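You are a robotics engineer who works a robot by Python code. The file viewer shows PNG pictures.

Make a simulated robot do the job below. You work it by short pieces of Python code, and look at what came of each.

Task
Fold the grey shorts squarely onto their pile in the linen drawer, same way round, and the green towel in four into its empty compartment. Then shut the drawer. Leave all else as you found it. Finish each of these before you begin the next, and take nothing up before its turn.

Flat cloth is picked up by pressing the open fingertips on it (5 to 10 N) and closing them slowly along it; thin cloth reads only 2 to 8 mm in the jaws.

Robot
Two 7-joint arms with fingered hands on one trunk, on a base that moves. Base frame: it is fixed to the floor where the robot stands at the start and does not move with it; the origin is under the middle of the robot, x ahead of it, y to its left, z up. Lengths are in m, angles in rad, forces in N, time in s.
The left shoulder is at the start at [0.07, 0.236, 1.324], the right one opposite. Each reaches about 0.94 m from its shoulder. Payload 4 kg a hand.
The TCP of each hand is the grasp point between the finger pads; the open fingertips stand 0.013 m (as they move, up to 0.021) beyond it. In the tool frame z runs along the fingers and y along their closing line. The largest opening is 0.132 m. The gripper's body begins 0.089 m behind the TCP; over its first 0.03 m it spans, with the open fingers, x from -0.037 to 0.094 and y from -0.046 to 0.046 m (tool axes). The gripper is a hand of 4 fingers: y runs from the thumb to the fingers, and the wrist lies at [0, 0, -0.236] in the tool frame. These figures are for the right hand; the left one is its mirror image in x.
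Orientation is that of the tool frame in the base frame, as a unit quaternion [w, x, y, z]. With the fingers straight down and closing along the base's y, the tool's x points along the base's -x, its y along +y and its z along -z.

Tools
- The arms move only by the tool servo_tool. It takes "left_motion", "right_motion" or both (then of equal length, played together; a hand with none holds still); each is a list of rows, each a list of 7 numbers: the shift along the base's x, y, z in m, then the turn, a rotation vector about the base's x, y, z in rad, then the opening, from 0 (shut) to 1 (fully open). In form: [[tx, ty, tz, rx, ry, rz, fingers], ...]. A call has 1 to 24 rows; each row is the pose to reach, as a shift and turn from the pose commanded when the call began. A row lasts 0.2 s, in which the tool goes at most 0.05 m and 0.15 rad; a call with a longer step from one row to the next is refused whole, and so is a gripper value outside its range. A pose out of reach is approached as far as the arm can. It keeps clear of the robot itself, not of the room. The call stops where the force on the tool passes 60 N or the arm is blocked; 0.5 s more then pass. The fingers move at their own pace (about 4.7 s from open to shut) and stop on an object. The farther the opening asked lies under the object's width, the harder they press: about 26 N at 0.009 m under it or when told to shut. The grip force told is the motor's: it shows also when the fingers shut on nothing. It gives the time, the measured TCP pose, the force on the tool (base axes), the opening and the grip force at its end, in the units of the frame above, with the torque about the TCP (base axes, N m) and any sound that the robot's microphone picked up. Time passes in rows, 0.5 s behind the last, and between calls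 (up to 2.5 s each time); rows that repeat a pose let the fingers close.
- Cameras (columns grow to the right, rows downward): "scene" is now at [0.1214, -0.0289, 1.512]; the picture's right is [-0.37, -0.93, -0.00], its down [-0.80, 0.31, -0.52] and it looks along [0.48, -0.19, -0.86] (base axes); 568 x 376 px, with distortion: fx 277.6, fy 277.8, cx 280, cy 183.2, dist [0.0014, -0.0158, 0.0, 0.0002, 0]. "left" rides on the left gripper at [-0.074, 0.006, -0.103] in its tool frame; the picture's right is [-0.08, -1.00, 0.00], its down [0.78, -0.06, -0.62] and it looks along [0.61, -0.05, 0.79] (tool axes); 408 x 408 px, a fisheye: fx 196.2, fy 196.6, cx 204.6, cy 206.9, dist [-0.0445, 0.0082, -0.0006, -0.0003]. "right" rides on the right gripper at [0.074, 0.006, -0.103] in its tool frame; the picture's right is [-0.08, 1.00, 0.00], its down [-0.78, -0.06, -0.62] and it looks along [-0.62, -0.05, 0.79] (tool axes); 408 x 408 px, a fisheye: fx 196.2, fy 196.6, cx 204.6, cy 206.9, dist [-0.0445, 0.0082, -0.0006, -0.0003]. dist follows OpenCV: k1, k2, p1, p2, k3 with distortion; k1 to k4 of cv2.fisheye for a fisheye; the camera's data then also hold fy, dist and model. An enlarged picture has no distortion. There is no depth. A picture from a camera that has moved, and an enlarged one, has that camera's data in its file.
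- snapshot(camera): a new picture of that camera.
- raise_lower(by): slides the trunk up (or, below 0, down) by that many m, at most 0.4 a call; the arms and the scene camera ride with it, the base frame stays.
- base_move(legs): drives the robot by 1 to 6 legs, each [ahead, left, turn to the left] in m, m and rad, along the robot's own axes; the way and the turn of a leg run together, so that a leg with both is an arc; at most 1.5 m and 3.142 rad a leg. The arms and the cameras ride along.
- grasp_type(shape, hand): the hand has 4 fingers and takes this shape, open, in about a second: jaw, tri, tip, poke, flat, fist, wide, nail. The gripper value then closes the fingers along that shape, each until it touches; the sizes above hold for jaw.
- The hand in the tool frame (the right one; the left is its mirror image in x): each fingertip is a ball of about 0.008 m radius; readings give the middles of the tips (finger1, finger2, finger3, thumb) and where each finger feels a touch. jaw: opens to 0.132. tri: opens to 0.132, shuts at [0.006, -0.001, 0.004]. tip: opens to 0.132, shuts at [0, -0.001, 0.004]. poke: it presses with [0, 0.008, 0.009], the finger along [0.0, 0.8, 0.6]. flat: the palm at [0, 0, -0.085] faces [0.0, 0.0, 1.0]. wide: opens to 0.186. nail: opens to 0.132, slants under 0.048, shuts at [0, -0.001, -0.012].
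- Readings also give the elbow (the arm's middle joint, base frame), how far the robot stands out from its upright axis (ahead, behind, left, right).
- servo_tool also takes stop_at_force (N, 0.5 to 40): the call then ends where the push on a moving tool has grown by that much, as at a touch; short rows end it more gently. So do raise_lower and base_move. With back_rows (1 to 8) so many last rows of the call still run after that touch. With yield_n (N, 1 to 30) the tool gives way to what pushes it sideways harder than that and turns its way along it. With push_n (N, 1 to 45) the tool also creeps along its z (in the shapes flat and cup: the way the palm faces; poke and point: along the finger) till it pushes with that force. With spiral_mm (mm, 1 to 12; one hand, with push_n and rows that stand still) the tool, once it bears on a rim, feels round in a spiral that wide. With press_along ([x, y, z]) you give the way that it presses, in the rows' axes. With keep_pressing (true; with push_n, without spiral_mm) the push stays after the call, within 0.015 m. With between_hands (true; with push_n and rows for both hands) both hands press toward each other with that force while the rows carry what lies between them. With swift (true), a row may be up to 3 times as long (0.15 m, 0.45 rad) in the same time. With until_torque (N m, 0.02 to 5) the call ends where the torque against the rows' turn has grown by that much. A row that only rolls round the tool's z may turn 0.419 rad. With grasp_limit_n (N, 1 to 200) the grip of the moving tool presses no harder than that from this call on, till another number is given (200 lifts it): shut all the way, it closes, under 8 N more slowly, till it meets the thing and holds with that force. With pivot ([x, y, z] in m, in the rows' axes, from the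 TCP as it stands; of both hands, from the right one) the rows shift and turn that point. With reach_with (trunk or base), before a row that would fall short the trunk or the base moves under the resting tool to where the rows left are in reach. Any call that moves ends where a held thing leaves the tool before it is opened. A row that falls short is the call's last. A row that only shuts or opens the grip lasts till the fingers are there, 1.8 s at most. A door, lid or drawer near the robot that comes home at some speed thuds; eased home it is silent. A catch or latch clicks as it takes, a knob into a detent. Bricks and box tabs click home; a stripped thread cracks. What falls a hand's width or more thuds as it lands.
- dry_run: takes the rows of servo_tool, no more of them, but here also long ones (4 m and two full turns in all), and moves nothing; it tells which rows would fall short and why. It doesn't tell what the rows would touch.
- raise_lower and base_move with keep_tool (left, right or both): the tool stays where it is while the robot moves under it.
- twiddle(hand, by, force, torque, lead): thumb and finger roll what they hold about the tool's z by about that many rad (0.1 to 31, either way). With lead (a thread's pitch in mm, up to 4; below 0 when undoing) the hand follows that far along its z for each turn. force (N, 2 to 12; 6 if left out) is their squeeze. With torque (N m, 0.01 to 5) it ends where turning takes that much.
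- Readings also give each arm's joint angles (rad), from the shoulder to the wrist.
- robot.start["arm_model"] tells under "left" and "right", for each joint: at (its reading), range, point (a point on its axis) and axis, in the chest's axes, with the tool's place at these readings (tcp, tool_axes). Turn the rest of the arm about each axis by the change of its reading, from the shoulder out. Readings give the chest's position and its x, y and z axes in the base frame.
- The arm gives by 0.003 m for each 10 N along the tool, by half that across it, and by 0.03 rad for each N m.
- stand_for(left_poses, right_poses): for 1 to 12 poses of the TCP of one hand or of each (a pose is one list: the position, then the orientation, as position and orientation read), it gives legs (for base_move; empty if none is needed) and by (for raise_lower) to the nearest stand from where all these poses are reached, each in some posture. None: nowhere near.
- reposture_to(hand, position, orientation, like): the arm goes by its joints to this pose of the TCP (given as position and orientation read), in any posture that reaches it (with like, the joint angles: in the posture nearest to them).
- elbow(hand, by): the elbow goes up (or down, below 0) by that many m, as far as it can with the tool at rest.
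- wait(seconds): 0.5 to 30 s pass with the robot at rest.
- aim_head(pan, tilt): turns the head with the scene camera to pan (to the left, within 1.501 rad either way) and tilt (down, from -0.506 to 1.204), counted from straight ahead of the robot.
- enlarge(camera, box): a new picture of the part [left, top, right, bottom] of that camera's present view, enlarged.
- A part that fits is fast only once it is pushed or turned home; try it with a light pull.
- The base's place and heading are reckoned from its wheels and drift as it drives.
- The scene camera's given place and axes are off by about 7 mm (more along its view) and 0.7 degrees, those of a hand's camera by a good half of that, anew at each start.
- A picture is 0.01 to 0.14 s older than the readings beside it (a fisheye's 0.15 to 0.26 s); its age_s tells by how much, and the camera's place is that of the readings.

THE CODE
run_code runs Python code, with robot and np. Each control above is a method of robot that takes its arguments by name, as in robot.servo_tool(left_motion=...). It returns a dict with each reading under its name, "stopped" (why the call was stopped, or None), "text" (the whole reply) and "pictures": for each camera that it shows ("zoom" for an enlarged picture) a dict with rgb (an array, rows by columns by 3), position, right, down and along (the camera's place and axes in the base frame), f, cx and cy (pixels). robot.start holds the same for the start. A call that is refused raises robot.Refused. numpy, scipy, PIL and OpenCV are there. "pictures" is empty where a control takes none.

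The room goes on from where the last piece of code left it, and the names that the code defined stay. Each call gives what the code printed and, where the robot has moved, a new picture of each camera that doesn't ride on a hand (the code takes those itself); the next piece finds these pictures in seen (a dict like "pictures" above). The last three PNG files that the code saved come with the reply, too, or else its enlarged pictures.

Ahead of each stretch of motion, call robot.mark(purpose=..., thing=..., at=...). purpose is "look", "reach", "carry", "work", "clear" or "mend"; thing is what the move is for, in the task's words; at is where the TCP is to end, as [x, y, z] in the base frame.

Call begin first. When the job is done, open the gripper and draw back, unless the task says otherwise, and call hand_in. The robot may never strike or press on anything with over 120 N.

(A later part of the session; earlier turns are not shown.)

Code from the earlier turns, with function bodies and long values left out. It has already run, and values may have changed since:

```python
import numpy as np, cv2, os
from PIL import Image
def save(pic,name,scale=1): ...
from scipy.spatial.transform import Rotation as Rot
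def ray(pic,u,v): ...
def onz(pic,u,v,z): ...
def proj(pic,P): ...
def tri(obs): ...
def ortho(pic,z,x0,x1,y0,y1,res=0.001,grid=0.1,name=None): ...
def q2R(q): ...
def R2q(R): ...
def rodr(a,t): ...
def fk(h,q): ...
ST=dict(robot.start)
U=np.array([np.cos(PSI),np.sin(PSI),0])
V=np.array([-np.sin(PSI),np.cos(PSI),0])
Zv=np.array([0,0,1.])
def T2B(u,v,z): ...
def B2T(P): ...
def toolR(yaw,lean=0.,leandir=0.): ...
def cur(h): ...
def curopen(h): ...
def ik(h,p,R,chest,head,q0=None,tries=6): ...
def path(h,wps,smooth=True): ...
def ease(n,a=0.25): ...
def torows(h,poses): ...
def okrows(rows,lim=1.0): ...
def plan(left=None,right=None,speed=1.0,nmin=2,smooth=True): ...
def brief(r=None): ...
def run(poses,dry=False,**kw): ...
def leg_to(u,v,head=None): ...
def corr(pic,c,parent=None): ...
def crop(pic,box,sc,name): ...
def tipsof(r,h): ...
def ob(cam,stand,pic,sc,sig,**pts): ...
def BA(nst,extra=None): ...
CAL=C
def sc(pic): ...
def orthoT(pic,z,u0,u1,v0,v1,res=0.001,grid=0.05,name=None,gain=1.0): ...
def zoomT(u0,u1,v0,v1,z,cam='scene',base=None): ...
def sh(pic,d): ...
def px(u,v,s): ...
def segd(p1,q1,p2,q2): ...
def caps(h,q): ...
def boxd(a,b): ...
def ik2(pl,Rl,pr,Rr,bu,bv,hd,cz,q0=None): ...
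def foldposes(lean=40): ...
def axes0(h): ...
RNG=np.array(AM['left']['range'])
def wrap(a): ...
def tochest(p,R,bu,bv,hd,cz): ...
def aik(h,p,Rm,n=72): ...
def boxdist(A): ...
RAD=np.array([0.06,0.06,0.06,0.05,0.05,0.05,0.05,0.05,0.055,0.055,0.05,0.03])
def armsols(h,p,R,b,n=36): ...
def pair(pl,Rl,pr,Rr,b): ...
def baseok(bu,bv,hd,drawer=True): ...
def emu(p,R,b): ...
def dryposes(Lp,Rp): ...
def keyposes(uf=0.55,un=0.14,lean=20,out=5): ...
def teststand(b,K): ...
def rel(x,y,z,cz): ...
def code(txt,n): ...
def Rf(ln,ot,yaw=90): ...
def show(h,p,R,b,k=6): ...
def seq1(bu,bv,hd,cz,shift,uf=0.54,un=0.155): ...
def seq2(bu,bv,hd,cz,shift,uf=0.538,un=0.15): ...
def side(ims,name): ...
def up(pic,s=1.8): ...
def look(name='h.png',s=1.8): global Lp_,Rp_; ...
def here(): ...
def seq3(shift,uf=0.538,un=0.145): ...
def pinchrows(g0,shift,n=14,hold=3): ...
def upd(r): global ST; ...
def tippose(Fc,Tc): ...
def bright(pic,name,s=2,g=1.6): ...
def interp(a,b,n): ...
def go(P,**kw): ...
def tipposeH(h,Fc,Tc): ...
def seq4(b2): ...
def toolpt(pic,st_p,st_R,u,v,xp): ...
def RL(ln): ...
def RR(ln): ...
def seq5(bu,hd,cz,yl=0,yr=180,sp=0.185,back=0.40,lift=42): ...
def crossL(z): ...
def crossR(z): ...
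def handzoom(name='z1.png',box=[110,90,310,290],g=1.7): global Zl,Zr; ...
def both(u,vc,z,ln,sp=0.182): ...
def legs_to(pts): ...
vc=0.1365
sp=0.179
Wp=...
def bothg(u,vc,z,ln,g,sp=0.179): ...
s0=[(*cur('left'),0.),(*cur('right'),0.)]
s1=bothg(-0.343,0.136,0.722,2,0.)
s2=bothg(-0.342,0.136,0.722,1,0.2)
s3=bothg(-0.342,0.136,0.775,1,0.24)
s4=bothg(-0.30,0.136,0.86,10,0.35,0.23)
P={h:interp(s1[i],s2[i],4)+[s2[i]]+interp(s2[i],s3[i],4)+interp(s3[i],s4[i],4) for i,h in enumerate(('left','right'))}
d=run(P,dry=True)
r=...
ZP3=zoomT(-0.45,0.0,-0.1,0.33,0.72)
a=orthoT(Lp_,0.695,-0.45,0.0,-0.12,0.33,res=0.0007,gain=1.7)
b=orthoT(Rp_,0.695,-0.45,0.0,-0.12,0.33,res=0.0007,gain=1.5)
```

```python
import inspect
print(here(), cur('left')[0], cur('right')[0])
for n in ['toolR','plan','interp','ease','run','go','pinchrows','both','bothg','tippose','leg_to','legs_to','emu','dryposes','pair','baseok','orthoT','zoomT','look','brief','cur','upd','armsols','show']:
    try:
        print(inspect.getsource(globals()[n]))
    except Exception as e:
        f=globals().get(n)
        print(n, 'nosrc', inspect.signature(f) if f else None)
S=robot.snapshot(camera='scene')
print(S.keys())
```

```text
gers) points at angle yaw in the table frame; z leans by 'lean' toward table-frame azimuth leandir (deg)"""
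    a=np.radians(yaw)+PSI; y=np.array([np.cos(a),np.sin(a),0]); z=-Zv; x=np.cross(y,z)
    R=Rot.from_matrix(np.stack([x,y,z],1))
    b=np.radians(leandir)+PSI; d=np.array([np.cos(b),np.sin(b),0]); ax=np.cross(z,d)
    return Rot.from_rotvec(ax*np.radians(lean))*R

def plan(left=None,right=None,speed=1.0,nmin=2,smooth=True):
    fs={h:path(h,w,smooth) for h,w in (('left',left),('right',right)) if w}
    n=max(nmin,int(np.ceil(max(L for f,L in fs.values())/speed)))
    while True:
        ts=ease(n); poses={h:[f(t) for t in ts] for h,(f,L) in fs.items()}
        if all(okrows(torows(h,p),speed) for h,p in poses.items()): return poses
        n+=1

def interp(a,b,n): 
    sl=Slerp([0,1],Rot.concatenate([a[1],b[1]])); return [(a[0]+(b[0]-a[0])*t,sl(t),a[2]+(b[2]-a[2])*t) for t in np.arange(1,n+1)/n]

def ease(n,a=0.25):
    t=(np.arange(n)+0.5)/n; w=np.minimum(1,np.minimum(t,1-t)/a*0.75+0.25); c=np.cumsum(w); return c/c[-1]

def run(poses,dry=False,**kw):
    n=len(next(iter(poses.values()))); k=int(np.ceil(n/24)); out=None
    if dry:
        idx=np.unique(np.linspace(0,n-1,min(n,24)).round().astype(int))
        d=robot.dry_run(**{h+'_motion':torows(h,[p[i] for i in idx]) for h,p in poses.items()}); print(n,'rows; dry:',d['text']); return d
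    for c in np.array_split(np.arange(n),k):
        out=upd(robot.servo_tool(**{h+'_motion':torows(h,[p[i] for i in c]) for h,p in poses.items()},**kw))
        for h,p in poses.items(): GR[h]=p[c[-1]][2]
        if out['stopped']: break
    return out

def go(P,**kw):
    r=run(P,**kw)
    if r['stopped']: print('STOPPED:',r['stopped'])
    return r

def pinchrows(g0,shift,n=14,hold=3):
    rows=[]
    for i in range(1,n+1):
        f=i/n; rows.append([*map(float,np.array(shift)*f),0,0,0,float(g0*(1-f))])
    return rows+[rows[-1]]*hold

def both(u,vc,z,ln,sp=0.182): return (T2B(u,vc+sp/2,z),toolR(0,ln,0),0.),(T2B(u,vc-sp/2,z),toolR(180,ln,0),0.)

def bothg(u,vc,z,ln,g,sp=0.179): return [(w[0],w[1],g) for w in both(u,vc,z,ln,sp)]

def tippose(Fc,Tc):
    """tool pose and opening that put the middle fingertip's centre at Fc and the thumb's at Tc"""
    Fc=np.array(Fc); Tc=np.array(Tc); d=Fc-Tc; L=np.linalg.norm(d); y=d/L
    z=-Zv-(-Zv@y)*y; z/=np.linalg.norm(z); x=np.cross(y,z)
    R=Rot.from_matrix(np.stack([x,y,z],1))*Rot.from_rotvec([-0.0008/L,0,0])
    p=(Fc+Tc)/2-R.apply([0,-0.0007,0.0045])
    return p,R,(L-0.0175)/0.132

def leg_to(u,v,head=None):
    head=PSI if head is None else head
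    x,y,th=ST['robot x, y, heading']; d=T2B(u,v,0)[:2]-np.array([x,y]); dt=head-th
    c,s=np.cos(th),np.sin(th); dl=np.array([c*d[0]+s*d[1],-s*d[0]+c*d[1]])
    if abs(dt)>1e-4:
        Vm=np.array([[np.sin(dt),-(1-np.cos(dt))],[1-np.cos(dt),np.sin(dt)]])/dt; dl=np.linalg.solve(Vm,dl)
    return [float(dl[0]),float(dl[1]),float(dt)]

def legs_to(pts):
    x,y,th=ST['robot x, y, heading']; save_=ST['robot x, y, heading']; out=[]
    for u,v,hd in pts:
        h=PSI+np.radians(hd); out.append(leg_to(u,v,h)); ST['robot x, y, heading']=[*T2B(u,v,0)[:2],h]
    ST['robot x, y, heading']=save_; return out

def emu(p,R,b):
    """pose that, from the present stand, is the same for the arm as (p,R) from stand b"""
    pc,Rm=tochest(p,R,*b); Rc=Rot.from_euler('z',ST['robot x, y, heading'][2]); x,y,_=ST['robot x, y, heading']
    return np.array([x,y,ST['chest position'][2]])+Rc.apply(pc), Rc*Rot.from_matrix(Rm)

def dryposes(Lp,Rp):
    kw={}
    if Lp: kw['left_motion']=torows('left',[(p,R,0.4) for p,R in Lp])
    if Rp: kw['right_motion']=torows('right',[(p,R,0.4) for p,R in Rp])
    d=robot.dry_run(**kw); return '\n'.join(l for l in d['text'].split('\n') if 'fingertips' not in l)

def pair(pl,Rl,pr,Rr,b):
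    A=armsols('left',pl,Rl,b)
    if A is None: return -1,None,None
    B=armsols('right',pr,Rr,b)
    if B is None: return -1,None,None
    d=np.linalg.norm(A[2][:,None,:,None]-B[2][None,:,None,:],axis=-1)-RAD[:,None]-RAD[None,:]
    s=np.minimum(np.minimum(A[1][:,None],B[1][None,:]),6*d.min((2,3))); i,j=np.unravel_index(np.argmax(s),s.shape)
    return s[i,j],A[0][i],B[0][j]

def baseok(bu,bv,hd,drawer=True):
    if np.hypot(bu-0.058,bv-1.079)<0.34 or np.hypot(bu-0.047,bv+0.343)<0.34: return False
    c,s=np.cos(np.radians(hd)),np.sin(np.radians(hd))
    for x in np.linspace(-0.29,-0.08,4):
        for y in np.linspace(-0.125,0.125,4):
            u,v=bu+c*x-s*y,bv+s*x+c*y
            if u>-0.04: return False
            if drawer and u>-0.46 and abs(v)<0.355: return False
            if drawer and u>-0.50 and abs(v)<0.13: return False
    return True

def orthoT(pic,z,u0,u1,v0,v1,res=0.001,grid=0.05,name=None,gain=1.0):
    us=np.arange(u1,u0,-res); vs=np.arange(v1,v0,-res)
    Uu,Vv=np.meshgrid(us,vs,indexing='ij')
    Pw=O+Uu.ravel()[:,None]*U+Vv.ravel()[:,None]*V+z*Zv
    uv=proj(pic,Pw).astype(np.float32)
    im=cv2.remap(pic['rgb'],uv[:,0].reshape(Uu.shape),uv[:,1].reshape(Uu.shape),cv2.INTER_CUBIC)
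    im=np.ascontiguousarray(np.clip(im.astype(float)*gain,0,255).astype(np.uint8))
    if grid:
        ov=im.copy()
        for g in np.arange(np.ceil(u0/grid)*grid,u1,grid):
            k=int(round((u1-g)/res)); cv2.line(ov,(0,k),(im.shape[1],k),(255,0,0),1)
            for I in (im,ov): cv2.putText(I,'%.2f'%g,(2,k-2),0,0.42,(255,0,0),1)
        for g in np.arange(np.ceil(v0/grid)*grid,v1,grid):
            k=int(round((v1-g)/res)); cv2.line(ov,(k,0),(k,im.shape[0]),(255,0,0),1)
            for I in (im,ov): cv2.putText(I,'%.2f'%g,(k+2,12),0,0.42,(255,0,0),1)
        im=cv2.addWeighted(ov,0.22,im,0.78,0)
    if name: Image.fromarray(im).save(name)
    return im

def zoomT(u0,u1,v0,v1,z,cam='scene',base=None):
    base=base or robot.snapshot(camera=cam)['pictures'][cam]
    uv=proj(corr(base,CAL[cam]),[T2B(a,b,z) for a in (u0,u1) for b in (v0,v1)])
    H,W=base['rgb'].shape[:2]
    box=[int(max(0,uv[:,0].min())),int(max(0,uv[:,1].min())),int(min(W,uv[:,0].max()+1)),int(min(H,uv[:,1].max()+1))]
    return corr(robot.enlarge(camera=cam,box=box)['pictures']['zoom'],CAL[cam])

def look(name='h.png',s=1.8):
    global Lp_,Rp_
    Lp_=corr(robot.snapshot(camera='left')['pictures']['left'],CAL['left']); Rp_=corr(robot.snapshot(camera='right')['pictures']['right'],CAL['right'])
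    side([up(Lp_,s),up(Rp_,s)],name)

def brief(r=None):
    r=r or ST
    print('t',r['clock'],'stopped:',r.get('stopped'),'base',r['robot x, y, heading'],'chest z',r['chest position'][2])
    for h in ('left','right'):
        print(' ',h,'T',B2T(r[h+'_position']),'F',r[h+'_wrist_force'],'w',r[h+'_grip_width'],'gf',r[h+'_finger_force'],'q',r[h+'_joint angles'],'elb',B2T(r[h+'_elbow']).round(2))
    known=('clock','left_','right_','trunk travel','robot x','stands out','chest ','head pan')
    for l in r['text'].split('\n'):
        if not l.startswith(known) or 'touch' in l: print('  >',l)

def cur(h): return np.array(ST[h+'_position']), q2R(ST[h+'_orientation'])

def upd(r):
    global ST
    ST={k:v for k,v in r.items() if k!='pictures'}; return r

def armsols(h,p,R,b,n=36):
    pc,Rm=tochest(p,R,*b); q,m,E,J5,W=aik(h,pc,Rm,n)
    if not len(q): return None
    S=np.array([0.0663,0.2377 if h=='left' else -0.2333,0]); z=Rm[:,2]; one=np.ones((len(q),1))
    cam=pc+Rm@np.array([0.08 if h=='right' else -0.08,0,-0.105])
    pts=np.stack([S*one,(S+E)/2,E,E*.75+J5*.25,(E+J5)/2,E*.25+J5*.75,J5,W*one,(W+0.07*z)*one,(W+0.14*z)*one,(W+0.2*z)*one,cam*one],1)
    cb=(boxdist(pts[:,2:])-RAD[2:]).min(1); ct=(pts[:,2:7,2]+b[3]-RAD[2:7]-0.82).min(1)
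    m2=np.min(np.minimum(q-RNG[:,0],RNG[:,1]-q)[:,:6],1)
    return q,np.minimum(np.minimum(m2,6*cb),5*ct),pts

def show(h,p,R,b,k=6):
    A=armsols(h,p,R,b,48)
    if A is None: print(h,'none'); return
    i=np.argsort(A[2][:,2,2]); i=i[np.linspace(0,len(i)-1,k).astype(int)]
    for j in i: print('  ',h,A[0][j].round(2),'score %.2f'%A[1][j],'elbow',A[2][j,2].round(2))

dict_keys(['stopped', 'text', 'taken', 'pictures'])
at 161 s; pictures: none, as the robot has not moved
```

```python
print(here(), B2T(cur('left')[0]), B2T(cur('right')[0]))
P0=corr(S['pictures']['scene'],CAL['scene'])
Image.fromarray(P0['rgb']).resize((1136,752),Image.LANCZOS).save('a.png')
Z=zoomT(-0.02,0.68,-0.3,0.3,0.80)
orthoT(Z,0.803,-0.05,0.72,-0.40,0.40,0.001,0.05,'b.png')
print(ST['text'])
```

```text
(np.float64(-0.6466526083219305), np.float64(0.1362291237233945), np.float64(0.035886647681556555), 1.3481) [-0.3002  0.2512  0.8599] [-0.3     0.0205  0.8603]
clock: 161.3
left_position: [0.2997, 0.0785, 0.8599]
left_orientation: [0.065, 0.752, 0.654, 0.054]
left_wrist_force: [0.2, -0.3, -0.2]
left_ft_torque: [0.05, 0.01, 0.01]
left_grip_width: 0.0445
left_finger_force: 0.0
left_shape: jaw
left_fingertips: [[-0.023, 0.0311, 0.0041], [-0.0005, 0.0312, 0.0058], [0.0229, 0.0304, 0.0066], [0.0003, -0.0312, 0.0044]]
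left_joint angles: [-0.319, 0.079, -0.305, 2.225, -0.426, -1.749, 0.73]
left_elbow: [-0.0359, 0.2651, 1.0098]
right_position: [0.2678, -0.15, 0.8603]
right_orientation: [0.057, -0.654, 0.751, -0.063]
right_wrist_force: [0.0, 0.1, 0.2]
right_ft_torque: [-0.03, 0.02, -0.01]
right_grip_width: 0.0448
right_finger_force: 0.0
right_shape: jaw
right_fingertips: [[0.0227, 0.0306, 0.0053], [0.0001, 0.031, 0.0052], [-0.0235, 0.031, 0.0053], [-0.0005, -0.0317, 0.0044]]
right_joint angles: [1.401, 0.454, -2.079, 2.18, -1.178, -0.621, 0.103]
right_elbow: [0.2679, -0.4019, 1.279]
left joints allow a turn about the tool's z of: [1.92, -2.618]
right joints allow a turn about the tool's z of: [2.967, -3.316]
trunk travel left (down, up): [-0.828, 0.112]
robot x, y, heading: [-0.0594, 0.0129, -0.139]
stands out: [0.46, 0.29, 0.32, 0.44]
chest position: [-0.0594, 0.0122, 1.3481]
chest axes: [[0.9895, -0.1443, -0.0021], [0.1443, 0.9895, 0.0001], [0.0021, -0.0004, 1.0]]
head pan, tilt: [-0.002, 0.977]
at 161 s; pictures: a.png, b.png
```

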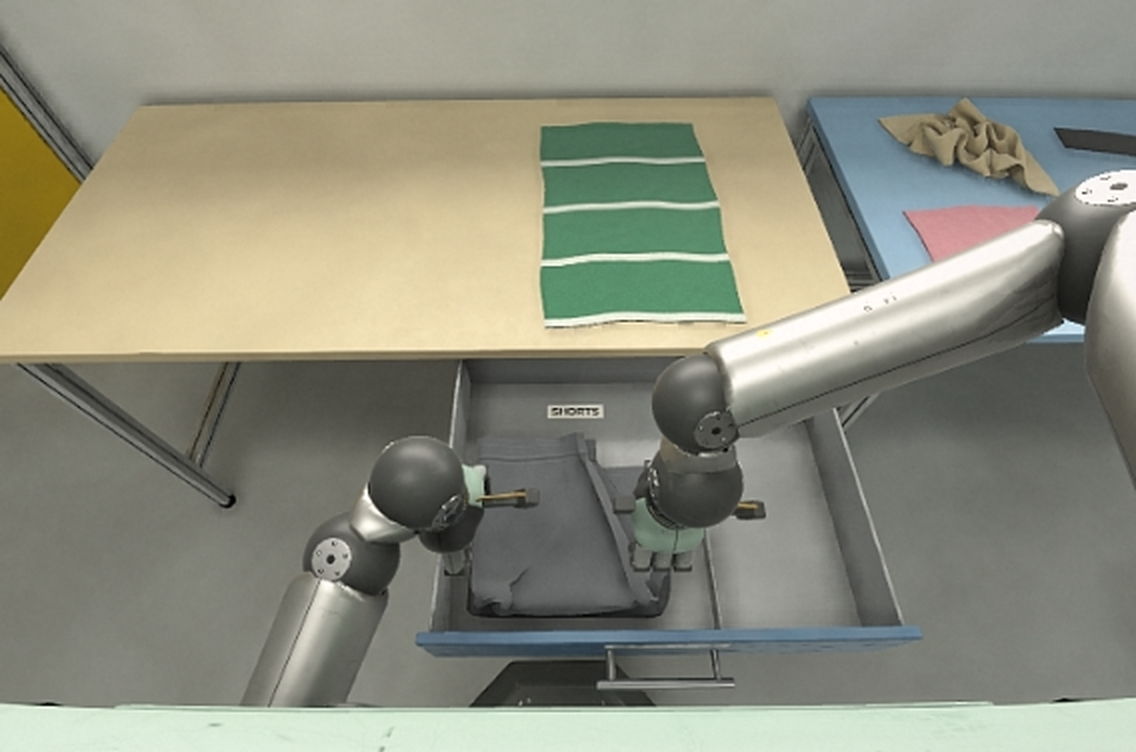

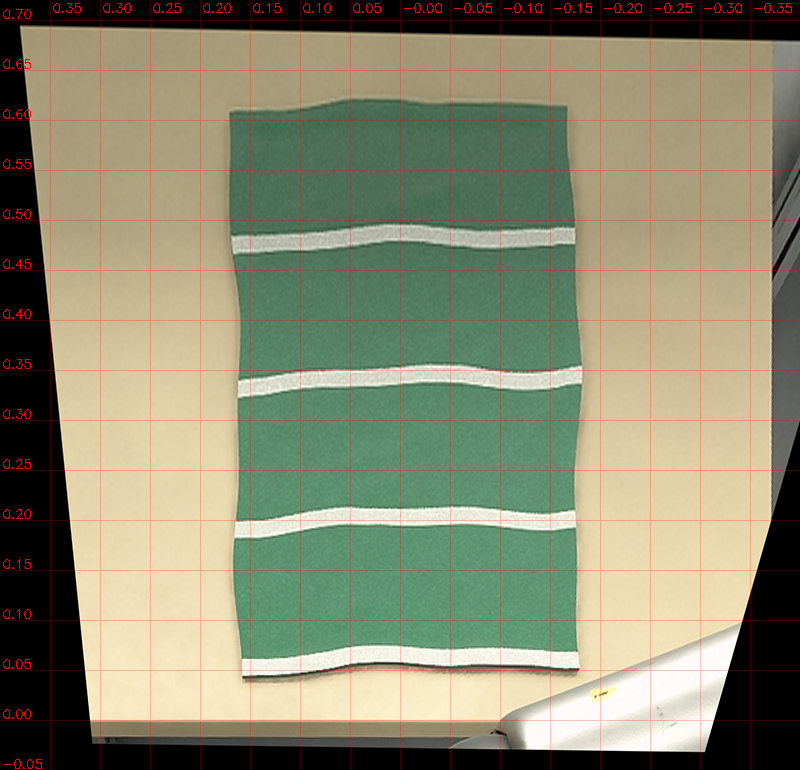

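```python
print(RNG, RAD)
for bu in (-0.40,-0.42):
  for cz in (1.10,1.15,1.20,1.25):
    b=(bu,-0.005,0,cz); out=[]
    for h,v in (('left',0.128),('right',-0.143)):
        for yaw in (0,180):
            A=armsols(h,T2B(0.335,v,0.811),toolR(yaw,0,0),b,48)
            out.append('%s%d:%s'%(h[0],yaw,'-' if A is None else '%.2f(J4 %.2f)'%(A[1].max(),A[0][np.argmax(A[1])][3])))
    print(b,out)
```

```text
[[-1.1519  2.9671]
 [-0.4014  2.5656]
 [-2.5656  2.5656]
 [ 0.0349  2.5133]
 [-1.4661  1.4661]
 [-2.0071  2.0071]
 [-3.002   3.002 ]] [0.06  0.06  0.06  0.05  0.05  0.05  0.05  0.05  0.055 0.055 0.05  0.03 ]
(-0.4, -0.005, 0, 1.1) ['l0:0.28(J4 0.36)', 'l180:0.24(J4 0.43)', 'r0:0.27(J4 0.37)', 'r180:0.23(J4 0.44)']
(-0.4, -0.005, 0, 1.15) ['l0:0.32(J4 0.42)', 'l180:0.31(J4 0.47)', 'r0:0.33(J4 0.43)', 'r180:0.32(J4 0.48)']
(-0.4, -0.005, 0, 1.2) ['l0:0.31(J4 0.35)', 'l180:0.32(J4 0.41)', 'r0:0.34(J4 0.37)', 'r180:0.33(J4 0.43)']
(-0.4, -0.005, 0, 1.25) ['l0:0.27(J4 0.34)', 'l180:0.28(J4 0.32)', 'r0:0.30(J4 0.34)', 'r180:0.29(J4 0.36)']
(-0.42, -0.005, 0, 1.1) ['l0:0.30(J4 0.34)', 'l180:0.29(J4 0.39)', 'r0:0.31(J4 0.37)', 'r180:0.30(J4 0.41)']
(-0.42, -0.005, 0, 1.15) ['l0:0.28(J4 0.38)', 'l180:0.29(J4 0.33)', 'r0:0.29(J4 0.40)', 'r180:0.30(J4 0.36)']
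(-0.42, -0.005, 0, 1.2) ['l0:-', 'l180:-', 'r0:-', 'r180:-']
(-0.42, -0.005, 0, 1.25) ['l0:-', 'l180:-', 'r0:-', 'r180:-']
at 161 s; pictures: none, as the robot has not moved
```

```python
Z=zoomT(-0.44,-0.02,-0.12,0.33,0.72)
Image.fromarray(np.clip(255*(Z['rgb']/255.)**0.7,0,255).astype(np.uint8)).resize((1000,int(1000*Z['rgb'].shape[0]/Z['rgb'].shape[1])),Image.LANCZOS).save('a.png')
look('h.png',1.8)
```

```text
at 161 s; pictures: a.png, h.png
```

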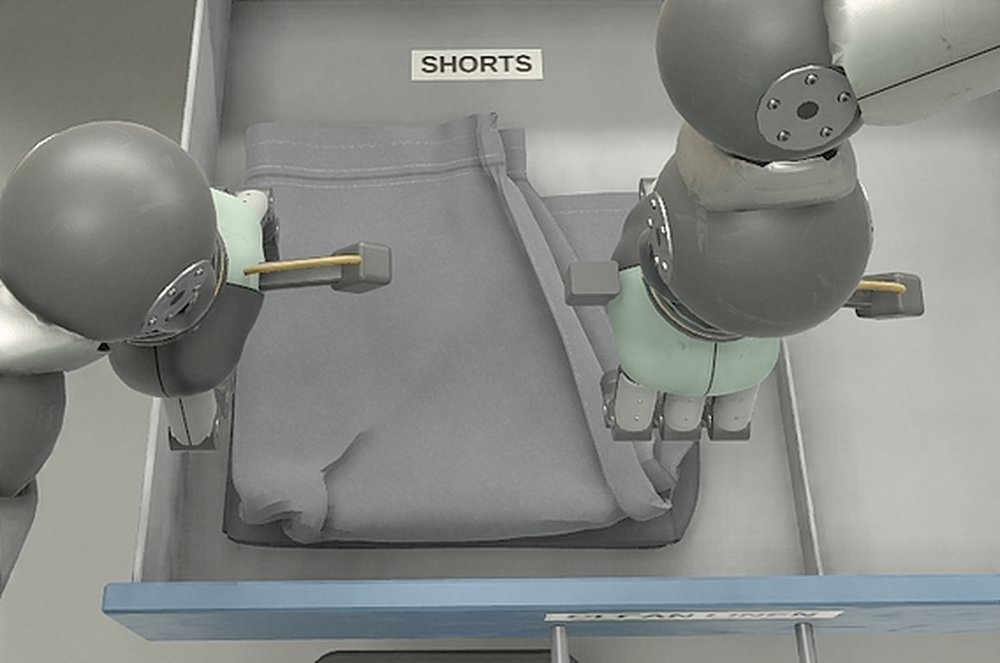

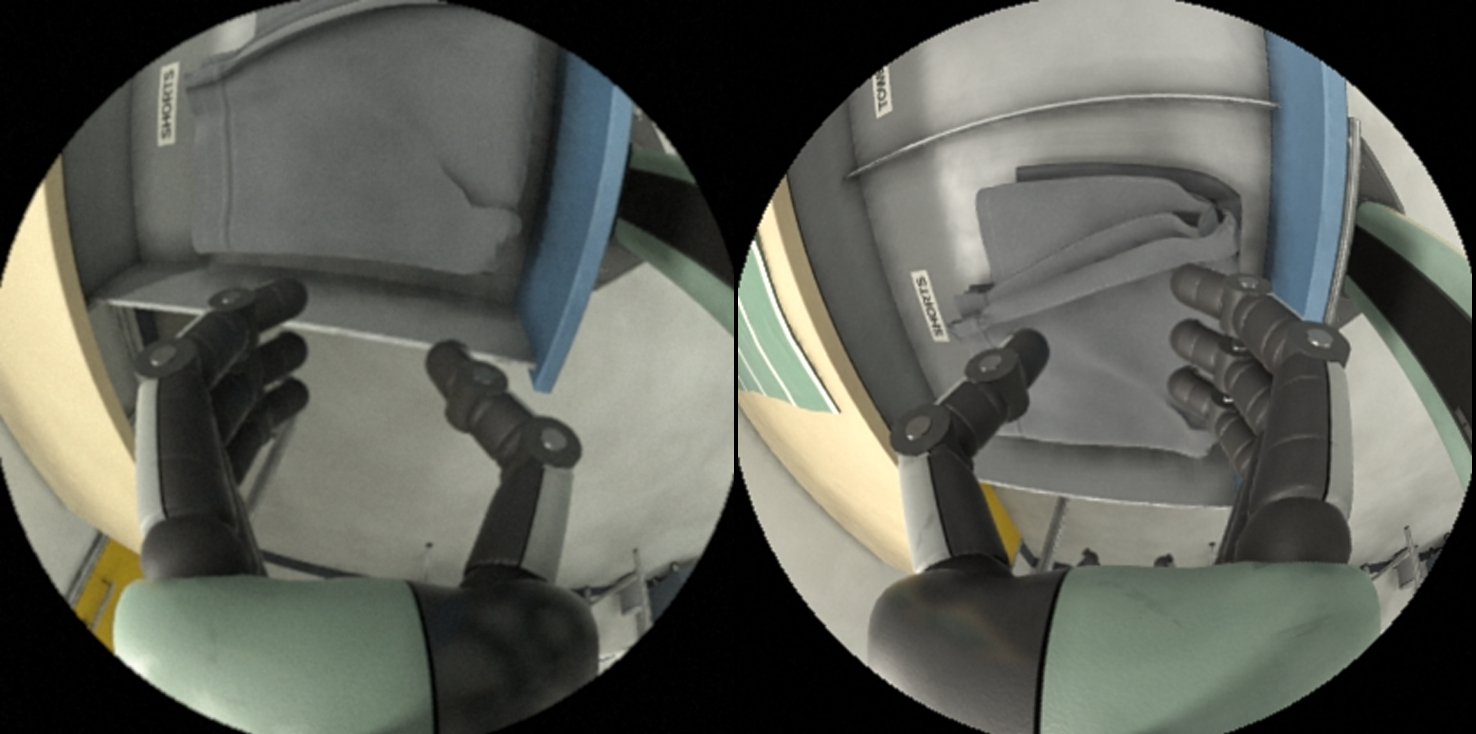

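```python
ZR=corr(robot.enlarge(camera='right',box=[110,70,310,270])['pictures']['zoom'],CAL['right'])
ZL=corr(robot.enlarge(camera='left',box=[150,20,320,190])['pictures']['zoom'],CAL['left'])
def gam(p,g=0.7,s=1.0):
    im=np.clip(255*(p['rgb']/255.)**g,0,255).astype(np.uint8); return np.array(Image.fromarray(im).resize((int(im.shape[1]*s),int(im.shape[0]*s)),Image.LANCZOS))
print(ZR['rgb'].shape,ZL['rgb'].shape,Z['rgb'].shape)
Image.fromarray(gam(ZR,0.6,2)).save('a.png'); Image.fromarray(gam(ZL,0.6,2)).save('b.png')
```

```text
(408, 408, 3) (408, 408, 3) (377, 568, 3)
at 161 s; pictures: a.png, b.png
```

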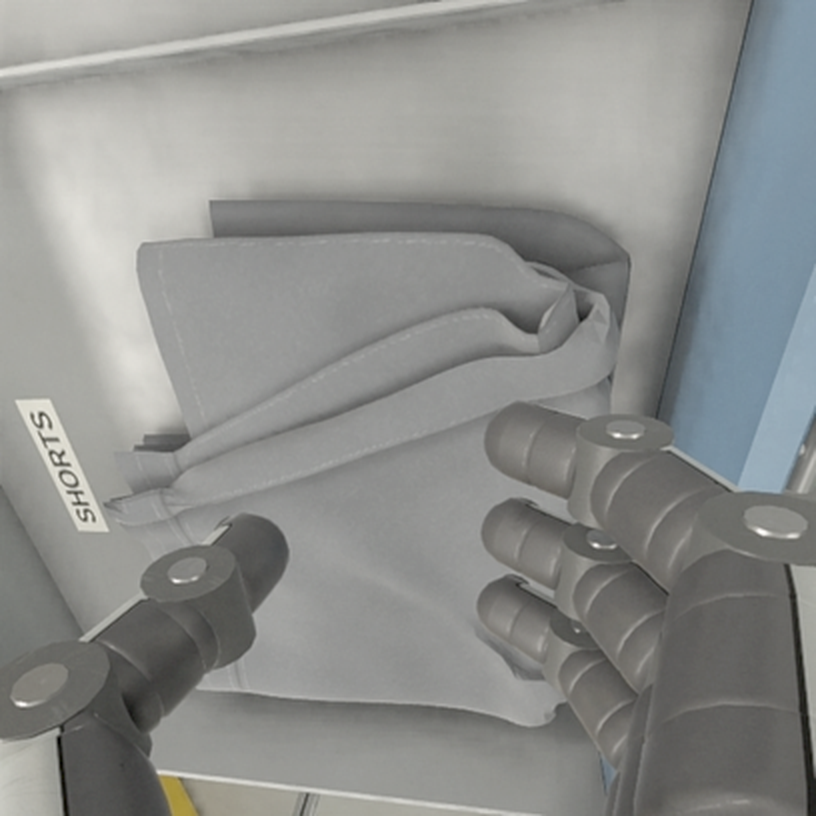

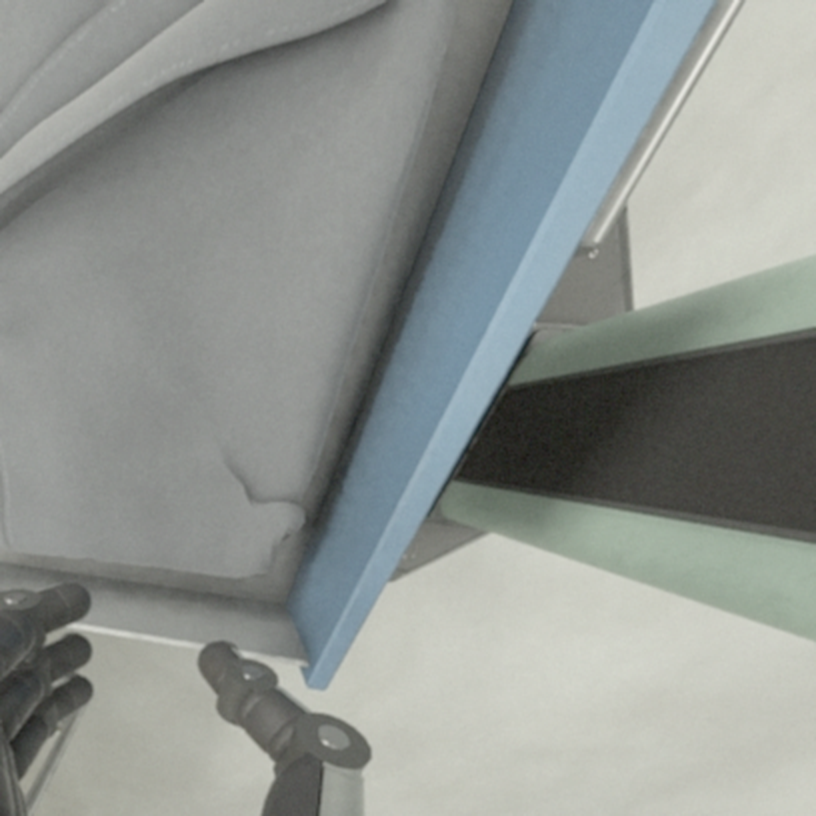

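```python
s=1000/568
for nm,obs in (('waist tip',[(Z,*px(496,114,s)),(ZR,*px(106,503,2))]),
               ('waist under',[(Z,*px(524,130,s)),(ZR,*px(114,452,2))]),
               ('wrinkle',[(Z,*px(322,472,s)),(ZL,*px(250,497,2))]),
               ('near right',[(Z,*px(669,503,s)),(ZR,*px(605,302,2))]),
               ('near right2',[(Z,*px(642,462,s)),(ZR,*px(537,335,2))])):
    P,e=tri(obs); print(nm,B2T(P),e)
# handle bar end and column, for clearance
print('bar end', B2T(onz(ZL,*px(597,243,2),0.701)))
print('bar ends scene', B2T(onz(P0,*px(598,684,2),0.701)), B2T(onz(P0,*px(734,684,2),0.701)))
for c in ((447,484),(440,517),(510,386),(535,332)):
    print('column edge at z=.70/.5/.3',[B2T(onz(ZL,*px(*c,2),z))[:2].round(3) for z in (0.7,0.5,0.3)])
```

```text
waist tip [-0.1052  0.0962  0.7124] [0.0008, 0.0008]
waist under [-0.1059  0.0753  0.6894] [0.0003, 0.0003]
wrinkle [-0.3439  0.2039  0.721 ] [0.003, 0.003]
near right [-0.363   0.0014  0.7148] [0.0016, 0.0016]
near right2 [-0.3387  0.0143  0.7086] [0.0018, 0.0018]
bar end [-0.4726  0.0864  0.701 ]
bar ends scene [-0.4628  0.0886  0.701 ] [-0.4649 -0.0884  0.701 ]
column edge at z=.70/.5/.3 [array([-0.469,  0.183]), array([-0.585,  0.193]), array([-0.701,  0.203])]
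column edge at z=.70/.5/.3 [array([-0.476,  0.202]), array([-0.598,  0.227]), array([-0.72 ,  0.251])]
column edge at z=.70/.5/.3 [array([-0.472,  0.135]), array([-0.591,  0.109]), array([-0.709,  0.083])]
column edge at z=.70/.5/.3 [array([-0.469,  0.115]), array([-0.585,  0.073]), array([-0.702,  0.031])]
at 161 s; pictures: none, as the robot has not moved
```

```python
def panview(pic,az0,az1,el0,el1,res=0.1):
    az=np.radians(np.arange(az0,az1,res)); el=np.radians(np.arange(el1,el0,-res))
    A,E=np.meshgrid(az,el); d=np.cos(E)[...,None]*(np.cos(A)[...,None]*U+np.sin(A)[...,None]*V)+np.sin(E)[...,None]*Zv
    uv=proj(pic,np.array(pic['position'])+d.reshape(-1,3)).astype(np.float32)
    im=cv2.remap(pic['rgb'],uv[:,0].reshape(A.shape),uv[:,1].reshape(A.shape),cv2.INTER_CUBIC).copy()
    for a in range(az0,az1,5):
        k=int((a-az0)/res); cv2.line(im,(k,0),(k,12),(255,0,0),1); cv2.putText(im,str(a),(k+1,24),0,0.35,(255,0,0),1)
    return im
print(B2T(np.array(Lp_['position'])),B2T(np.array(Rp_['position'])))
side([panview(Lp_,140,210,-70,-10),panview(Rp_,120,190,-70,-10)],'a.png')
```

```text
[-0.3136  0.1703  0.9667] [-0.3222 -0.0542  0.9631]
at 161 s; pictures: a.png
```

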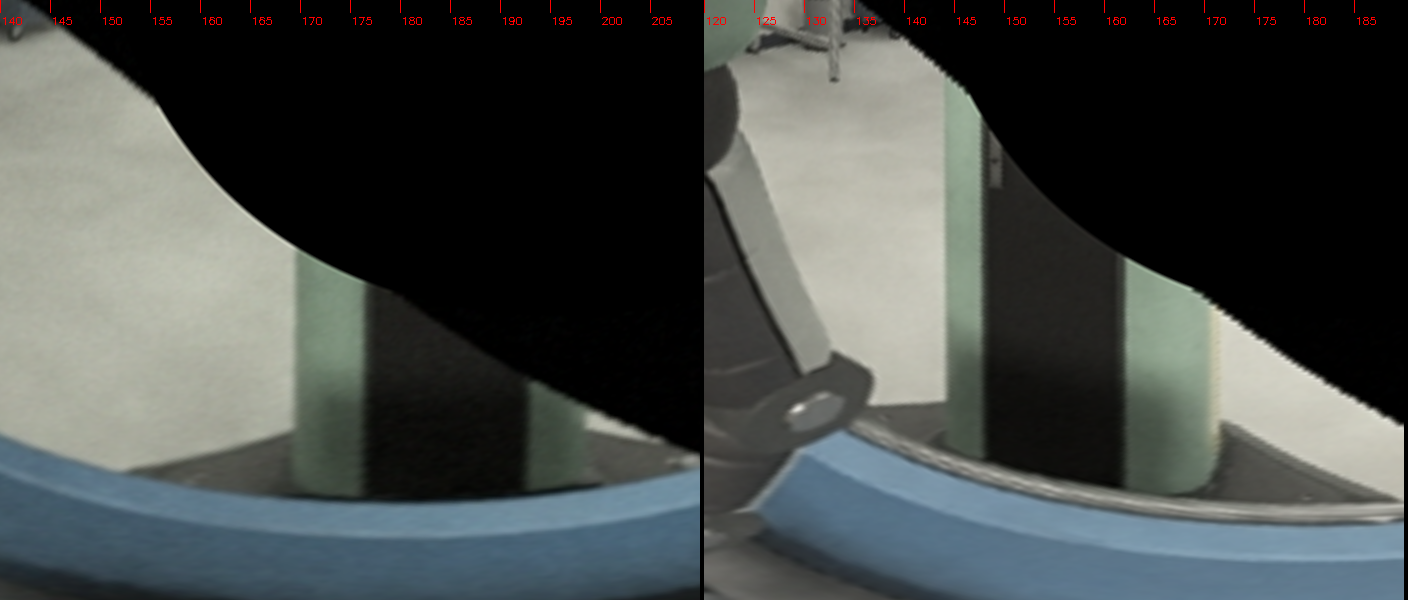

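```python
pL=(0.3265,0.128); pR=(0.3345,-0.143)
for bu,cz in ((-0.42,1.10),(-0.42,1.14),(-0.425,1.10),(-0.43,1.10)):
    b=(bu,-0.008,0,cz)
    b0=(bu,-0.008,0,1.348)
    Lp=[emu(T2B(0.20,pL[1],0.88),toolR(0,5,0),b0)]+[emu(T2B(0.20,pL[1],0.88),toolR(0,5,0),b),emu(T2B(*pL,0.84),toolR(0,0,0),b),emu(T2B(*pL,0.805),toolR(0,0,0),b)]
    Rp=[emu(T2B(0.20,pR[1],0.88),toolR(180,5,0),b0)]+[emu(T2B(0.20,pR[1],0.88),toolR(180,5,0),b),emu(T2B(*pR,0.84),toolR(180,0,0),b),emu(T2B(*pR,0.805),toolR(180,0,0),b)]
    print(b,dryposes(Lp,Rp))
b=(-0.42,-0.008,0,1.14)
show('left',T2B(*pL,0.81),toolR(0,0,0),b); show('right',T2B(*pR,0.81),toolR(180,0,0),b)
```

```text
(-0.42, -0.008, 0, 1.1) left hand would fall short: row 2, 3 (row 2: joint 6 at its end (1 is at the shoulder); short by 0.138 m and 0.0 rad; another posture of the arm reaches the last pose; with reach_with the robot looks for a place from which the rows are in reach)
right hand would fall short: row 3, 4 (row 3: joint 3 at its end (1 is at the shoulder); short by 0.034 m and 0.017 rad; another posture of the arm reaches the last pose; with reach_with the robot looks for a place from which the rows are in reach)
(-0.42, -0.008, 0, 1.14) left hand would fall short: row 2, 3 (row 2: joint 6 at its end (1 is at the shoulder); short by 0.096 m and 0.0 rad; another posture of the arm reaches the last pose; with reach_with the robot looks for a place from which the rows are in reach)
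right hand would fall short: row 3, 4 (row 3: joint 3 at its end (1 is at the shoulder); short by 0.031 m and 0.017 rad; another posture of the arm reaches the last pose; with reach_with the robot looks for a place from which the rows are in reach)
(-0.425, -0.008, 0, 1.1) left hand would fall short: row 2, 3 (row 2: joint 6 at its end (1 is at the shoulder); short by 0.134 m and 0.0 rad; another posture of the arm reaches the last pose; with reach_with the robot looks for a place from which the rows are in reach)
right hand would fall short: row 3, 4 (row 3: joint 3 at its end (1 is at the shoulder); short by 0.039 m and 0.017 rad; another posture of the arm reaches the last pose; with reach_with the robot looks for a place from which the rows are in reach)
(-0.43, -0.008, 0, 1.1) left hand would fall short: row 2, 3 (row 2: joint 6 at its end (1 is at the shoulder); short by 0.131 m and 0.0 rad; another posture of the arm reaches the last pose; with reach_with the robot looks for a place from which the rows are in reach)
right hand would fall short: row 3, 4 (row 3: joint 3 at its end (1 is at the shoulder); short by 0.043 m and 0.035 rad; another posture of the arm reaches the last pose; with reach_with the robot looks for a place from which the rows are in reach)
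   left [ 1.13 -0.13 -0.05  0.58 -0.05 -1.72  0.19] score 0.27 elbow [ 0.39  0.19 -0.12]
   left [ 1.13 -0.14 -0.08  0.58  0.1  -1.72  0.06] score 0.26 elbow [ 0.39  0.19 -0.12]
   left [ 1.15 -0.15 -0.11  0.56  0.25 -1.71 -0.06] score 0.25 elbow [ 0.39  0.18 -0.11]
   left [ 1.16 -0.11 -0.    0.53 -0.35 -1.7   0.45] score 0.29 elbow [ 0.4   0.2  -0.11]
   left [ 1.2  -0.1   0.01  0.45 -0.49 -1.67  0.57] score 0.30 elbow [ 0.4   0.2  -0.09]
   left [ 1.27 -0.08 -0.01  0.32 -0.62 -1.59  0.7 ] score 0.28 elbow [ 0.41  0.21 -0.07]
   right [ 1.2  -0.13 -0.05  0.47  0.   -1.66 -3.  ] score 0.27 elbow [ 0.4  -0.19 -0.1 ]
   right [ 1.2  -0.12 -0.03  0.45 -0.15 -1.66 -2.87] score 0.28 elbow [ 0.4  -0.19 -0.09]
   right [ 1.23 -0.11 -0.02  0.4  -0.29 -1.64 -2.74] score 0.29 elbow [ 0.4  -0.2  -0.09]
   right [ 1.23 -0.16 -0.08  0.39  0.32 -1.63  3.  ] score 0.24 elbow [ 0.4  -0.17 -0.08]
   right [ 1.29 -0.09 -0.02  0.29 -0.43 -1.58 -2.62] score 0.25 elbow [ 0.41 -0.2  -0.06]
   right [ 1.32 -0.19 -0.03  0.21  0.46 -1.54  2.87] score 0.18 elbow [ 0.4  -0.17 -0.05]
at 161 s; pictures: scene
```

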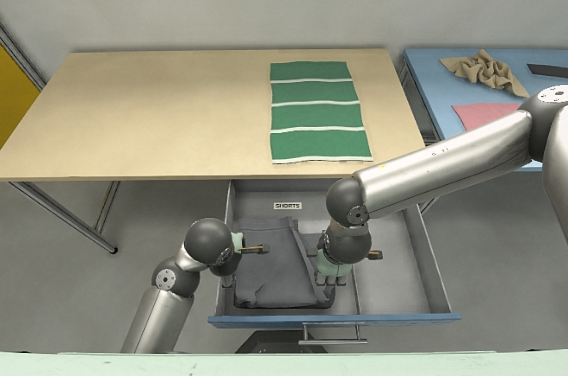

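```python
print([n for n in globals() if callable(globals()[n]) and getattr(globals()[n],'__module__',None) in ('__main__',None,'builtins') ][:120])
AM=robot.start['arm_model']; print(AM['right'].keys() if isinstance(AM['right'],dict) else type(AM['right']))
print(AM['right'])
```

```text
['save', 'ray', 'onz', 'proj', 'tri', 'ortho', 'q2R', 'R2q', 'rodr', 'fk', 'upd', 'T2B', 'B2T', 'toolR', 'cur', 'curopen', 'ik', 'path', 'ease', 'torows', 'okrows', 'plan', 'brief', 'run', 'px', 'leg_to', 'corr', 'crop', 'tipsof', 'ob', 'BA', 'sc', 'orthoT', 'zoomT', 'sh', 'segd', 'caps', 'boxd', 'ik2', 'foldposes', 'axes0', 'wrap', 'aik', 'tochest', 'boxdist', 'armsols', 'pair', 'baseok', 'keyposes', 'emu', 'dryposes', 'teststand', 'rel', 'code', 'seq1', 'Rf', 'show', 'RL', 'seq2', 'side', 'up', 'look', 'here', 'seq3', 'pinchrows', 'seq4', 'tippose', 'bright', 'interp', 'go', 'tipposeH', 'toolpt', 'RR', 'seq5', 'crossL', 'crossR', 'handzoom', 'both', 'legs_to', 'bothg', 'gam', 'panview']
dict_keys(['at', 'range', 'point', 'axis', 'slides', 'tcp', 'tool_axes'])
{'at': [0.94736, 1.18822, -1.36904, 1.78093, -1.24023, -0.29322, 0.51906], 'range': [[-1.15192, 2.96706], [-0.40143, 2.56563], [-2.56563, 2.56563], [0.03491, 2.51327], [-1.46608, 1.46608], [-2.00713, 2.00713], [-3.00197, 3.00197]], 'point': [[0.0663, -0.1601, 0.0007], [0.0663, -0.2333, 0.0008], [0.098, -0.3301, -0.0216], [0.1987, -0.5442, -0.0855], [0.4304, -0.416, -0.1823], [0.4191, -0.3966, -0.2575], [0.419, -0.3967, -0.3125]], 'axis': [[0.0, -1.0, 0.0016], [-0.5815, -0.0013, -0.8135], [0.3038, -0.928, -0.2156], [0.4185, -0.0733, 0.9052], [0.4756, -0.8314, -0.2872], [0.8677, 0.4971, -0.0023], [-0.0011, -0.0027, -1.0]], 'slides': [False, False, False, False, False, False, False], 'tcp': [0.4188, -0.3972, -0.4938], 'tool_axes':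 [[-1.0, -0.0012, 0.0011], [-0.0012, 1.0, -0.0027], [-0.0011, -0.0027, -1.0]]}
at 161 s; pictures: none, as the robot has not moved
```

```python
b0=here(); b0=(b0[0],b0[1],0,b0[3])
pr=T2B(b0[0]+0.70,b0[1]-0.135,0.90); Rr=toolR(0,20,0)
show('right',pr,Rr,b0,8)
pl=T2B(b0[0]+0.70,b0[1]+0.135,0.90)
show('left',pl,Rr,b0,8)
```

```text
   right [ 0.54 -0.06 -0.22  1.27  0.17 -1.47  0.06] score 0.34 elbow [ 0.27 -0.2  -0.28]
   right [ 0.55 -0.01 -0.2   1.26 -0.25 -1.46  0.45] score 0.39 elbow [ 0.28 -0.22 -0.28]
   right [ 0.58  0.02 -0.2   1.23 -0.52 -1.44  0.7 ] score 0.42 elbow [ 0.28 -0.23 -0.27]
   right [ 0.63  0.06 -0.22  1.18 -0.76 -1.4   0.96] score 0.46 elbow [ 0.3  -0.25 -0.26]
   right [ 0.66 -0.31 -0.01  1.08  1.09 -1.24 -0.96] score 0.09 elbow [ 0.29 -0.13 -0.24]
   right [ 0.85  0.22 -0.59  1.05 -1.18 -1.09  1.6 ] score 0.29 elbow [ 0.34 -0.29 -0.21]
   right [ 1.21  0.36 -1.4   1.07 -1.13 -0.51  2.11] score 0.34 elbow [ 0.38 -0.32 -0.11]
   right [ 1.69  0.17 -2.44  1.21 -0.65  0.06  2.74] score 0.13 elbow [ 0.41 -0.27  0.02]
   left [ 0.54 -0.05 -0.23  1.27  0.04 -1.47  0.19] score 0.35 elbow [ 0.27  0.21 -0.28]
   left [ 0.55 -0.02 -0.21  1.26 -0.24 -1.46  0.45] score 0.38 elbow [ 0.28  0.22 -0.28]
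   left [ 0.59  0.01 -0.21  1.23 -0.51 -1.44  0.7 ] score 0.42 elbow [ 0.28  0.24 -0.27]
   left [ 0.63  0.05 -0.23  1.18 -0.75 -1.4   0.96] score 0.45 elbow [ 0.3   0.25 -0.26]
   left [ 0.66 -0.32 -0.01  1.08  1.09 -1.23 -0.96] score 0.08 elbow [ 0.29  0.13 -0.24]
   left [ 0.85  0.21 -0.59  1.05 -1.17 -1.1   1.6 ] score 0.29 elbow [ 0.34  0.29 -0.21]
   left [ 1.21  0.35 -1.39  1.06 -1.13 -0.52  2.11] score 0.33 elbow [ 0.38  0.33 -0.11]
   left [ 1.69  0.17 -2.43  1.2  -0.66  0.06  2.74] score 0.14 elbow [0.41 0.27 0.02]
at 161 s; pictures: none, as the robot has not moved
```

```python
def fkT(h,q,b):
    p,R,pts=fk(h,q); Rc=Rot.from_euler('z',np.radians(b[2])); return Rc.apply(p)+np.array([b[0],b[1],b[3]]),Rc.as_matrix()@R
q0=np.array(ST['right_joint angles']); q1=np.array([0.55,-0.01,-0.2,1.26,-0.25,-1.46,0.45])
for t in np.linspace(0,1,9):
    p,R=fkT('right',q0+(q1-q0)*t,b0); print(round(t,2),p.round(3),'z',R[:,2].round(2),'yaw %.0f'%np.degrees(np.arctan2(R[1,1],R[0,1])))
print('pinch 2')
for bv in (-0.008,-0.06,-0.12):
  for cz in (1.15,1.2,1.25,1.3):
    b=(-0.42,bv,0,cz)
    s,ql,qr=pair(T2B(0.275,-0.008,0.815),toolR(90,0,0),T2B(0.07,-0.008,0.815),toolR(90,0,0),b)
    print(b,'%.2f'%s,None if ql is None else ql.round(2),None if qr is None else qr.round(2))
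print('lay-in')
for b in [(-0.70,-0.19,0,1.3),(-0.75,-0.25,0,1.25),(-0.75,-0.19,0,1.25),(-0.68,-0.05,-20,1.3),(-0.62,0.05,-30,1.3),(-0.62,0.05,-30,1.25),(-0.7,-0.1,-15,1.25)]:
    o=[]
    for v,z,ln in ((-0.27,1.0,0),(-0.275,0.83,0),(-0.11,0.69,25)):
        s,ql,qr=pair(T2B(-0.125,v,z),toolR(90,ln,-90),T2B(-0.33,v,z),toolR(90,ln,-90),b); o.append('%.2f'%s)
    print(b,baseok(*b[:3]),o,None if ql is None else ql.round(2),None if qr is None else qr.round(2))
```

```text
0.0 [-0.302  0.024  0.862] z [ 0.17  0.   -0.99] yaw -180
0.12 [-0.239  0.146  0.896] z [ 0.31  0.24 -0.92] yaw 165
0.25 [-0.172  0.237  0.957] z [ 0.45  0.4  -0.8 ] yaw 147
0.38 [-0.098  0.282  1.025] z [ 0.59  0.46 -0.67] yaw 129
0.5 [-0.022  0.277  1.078] z [ 0.7   0.41 -0.58] yaw 111
0.62 [0.045 0.229 1.096] z [ 0.76  0.28 -0.58] yaw 89
0.75 [0.09  0.153 1.069] z [ 0.73  0.14 -0.67] yaw 60
0.88 [0.095 0.069 0.998] z [ 0.59  0.02 -0.81] yaw 27
1.0 [ 0.053 -0.003  0.897] z [ 0.34 -0.   -0.94] yaw -0
pinch 2
(-0.42, -0.008, 0, 1.15) 0.07 [ 1.17 -0.28 -0.02  0.46 -0.83 -1.69  2.66] [ 1.71  0.18 -1.83  1.64 -1.33  0.12  1.46]
(-0.42, -0.008, 0, 1.2) 0.03 [ 1.1  -0.27 -0.12  0.47 -0.62 -1.59  2.49] [ 1.68  0.15 -1.95  1.61 -1.21  0.09  1.46]
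(-0.42, -0.008, 0, 1.25) 0.04 [ 1.1  -0.27 -0.2   0.33 -0.42 -1.43  2.31] [ 1.83 -0.03 -2.36  1.61 -0.77  0.23  1.63]
(-0.42, -0.008, 0, 1.3) -1.00 None None
(-0.42, -0.06, 0, 1.15) 0.03 [ 1.17 -0.2   0.08  0.47 -1.11 -1.74  2.83] [ 1.67  0.04 -1.77  1.5  -1.38  0.12  1.46]
(-0.42, -0.06, 0, 1.2) 0.09 [ 1.22 -0.16 -0.19  0.28 -1.05 -1.43  2.83] [ 1.63  0.02 -1.89  1.47 -1.26  0.09  1.46]
(-0.42, -0.06, 0, 1.25) -0.01 [ 1.03 -0.17 -0.15  0.48 -0.69 -1.5   2.49] [ 0.43 -0.14 -0.75  1.53  0.49 -1.98 -1.29]
(-0.42, -0.06, 0, 1.3) -0.05 [ 0.99 -0.2  -0.19  0.4  -0.31 -1.4   2.14] [ 0.51 -0.15 -0.95  1.29  1.17 -1.93 -1.8 ]
(-0.42, -0.12, 0, 1.15) -0.01 [ 1.79 -0.05 -2.5   0.79 -0.95  0.79 -2.14] [ 2.16 -0.37 -2.46  1.5  -0.47  0.61  1.97]
(-0.42, -0.12, 0, 1.2) -0.02 [ 1.11 -0.08 -0.01  0.47 -1.18 -1.6   2.83] [ 1.63 -0.16 -1.91  1.28 -1.25  0.16  1.46]
(-0.42, -0.12, 0, 1.25) 0.10 [ 1.49 -0.24  2.45  0.41  1.01  0.75 -0.43] [ 0.42 -0.3  -0.65  1.39  0.08 -1.91 -0.94]
(-0.42, -0.12, 0, 1.3) 0.01 [ 1.05 -0.07 -0.24  0.34 -0.75 -1.31  2.49] [ 0.57 -0.37 -0.92  1.    1.36 -1.83 -1.97]
lay-in
(-0.7, -0.19, 0, 1.3) True ['0.18', '0.10', '0.16'] [ 0.85  0.28 -1.12  0.74 -1.06 -0.15 -3.  ] [ 0.36 -0.25 -1.13  1.01  0.11 -1.78 -0.6 ]
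(-0.75, -0.25, 0, 1.25) True ['0.16', '0.14', '-1.00'] None None
(-0.75, -0.19, 0, 1.25) True ['0.04', '0.05', '0.14'] [ 1.04  0.18 -1.23  0.51 -1.12 -0.   -3.  ] [ 0.46 -0.27 -1.09  1.03  0.23 -1.86 -0.77]
(-0.68, -0.05, -20, 1.3) True ['0.16', '0.26', '0.23'] [ 0.38  0.32 -0.37  1.16 -1.12 -0.7  -3.  ] [ 0.32 -0.1  -1.22  1.25 -0.15 -1.78 -0.6 ]
(-0.62, 0.05, -30, 1.3) True ['0.27', '0.24', '0.23'] [ 0.16  0.19 -0.18  1.38 -1.02 -0.92 -3.  ] [ 0.26  0.1  -1.23  1.51 -0.32 -1.78 -0.6 ]
(-0.62, 0.05, -30, 1.25) True ['0.29', '0.27', '0.10'] [ 0.15 -0.01  0.11  1.5  -1.29 -1.19 -3.  ] [ 0.27  0.13 -1.24  1.66 -0.14 -1.91 -0.77]
(-0.7, -0.1, -15, 1.25) True ['0.15', '0.21', '0.10'] [ 0.45  0.26 -0.2   1.15 -1.35 -0.83 -3.  ] [ 0.37 -0.16 -1.25  1.28  0.12 -1.91 -0.77]
at 161 s; pictures: none, as the robot has not moved
```

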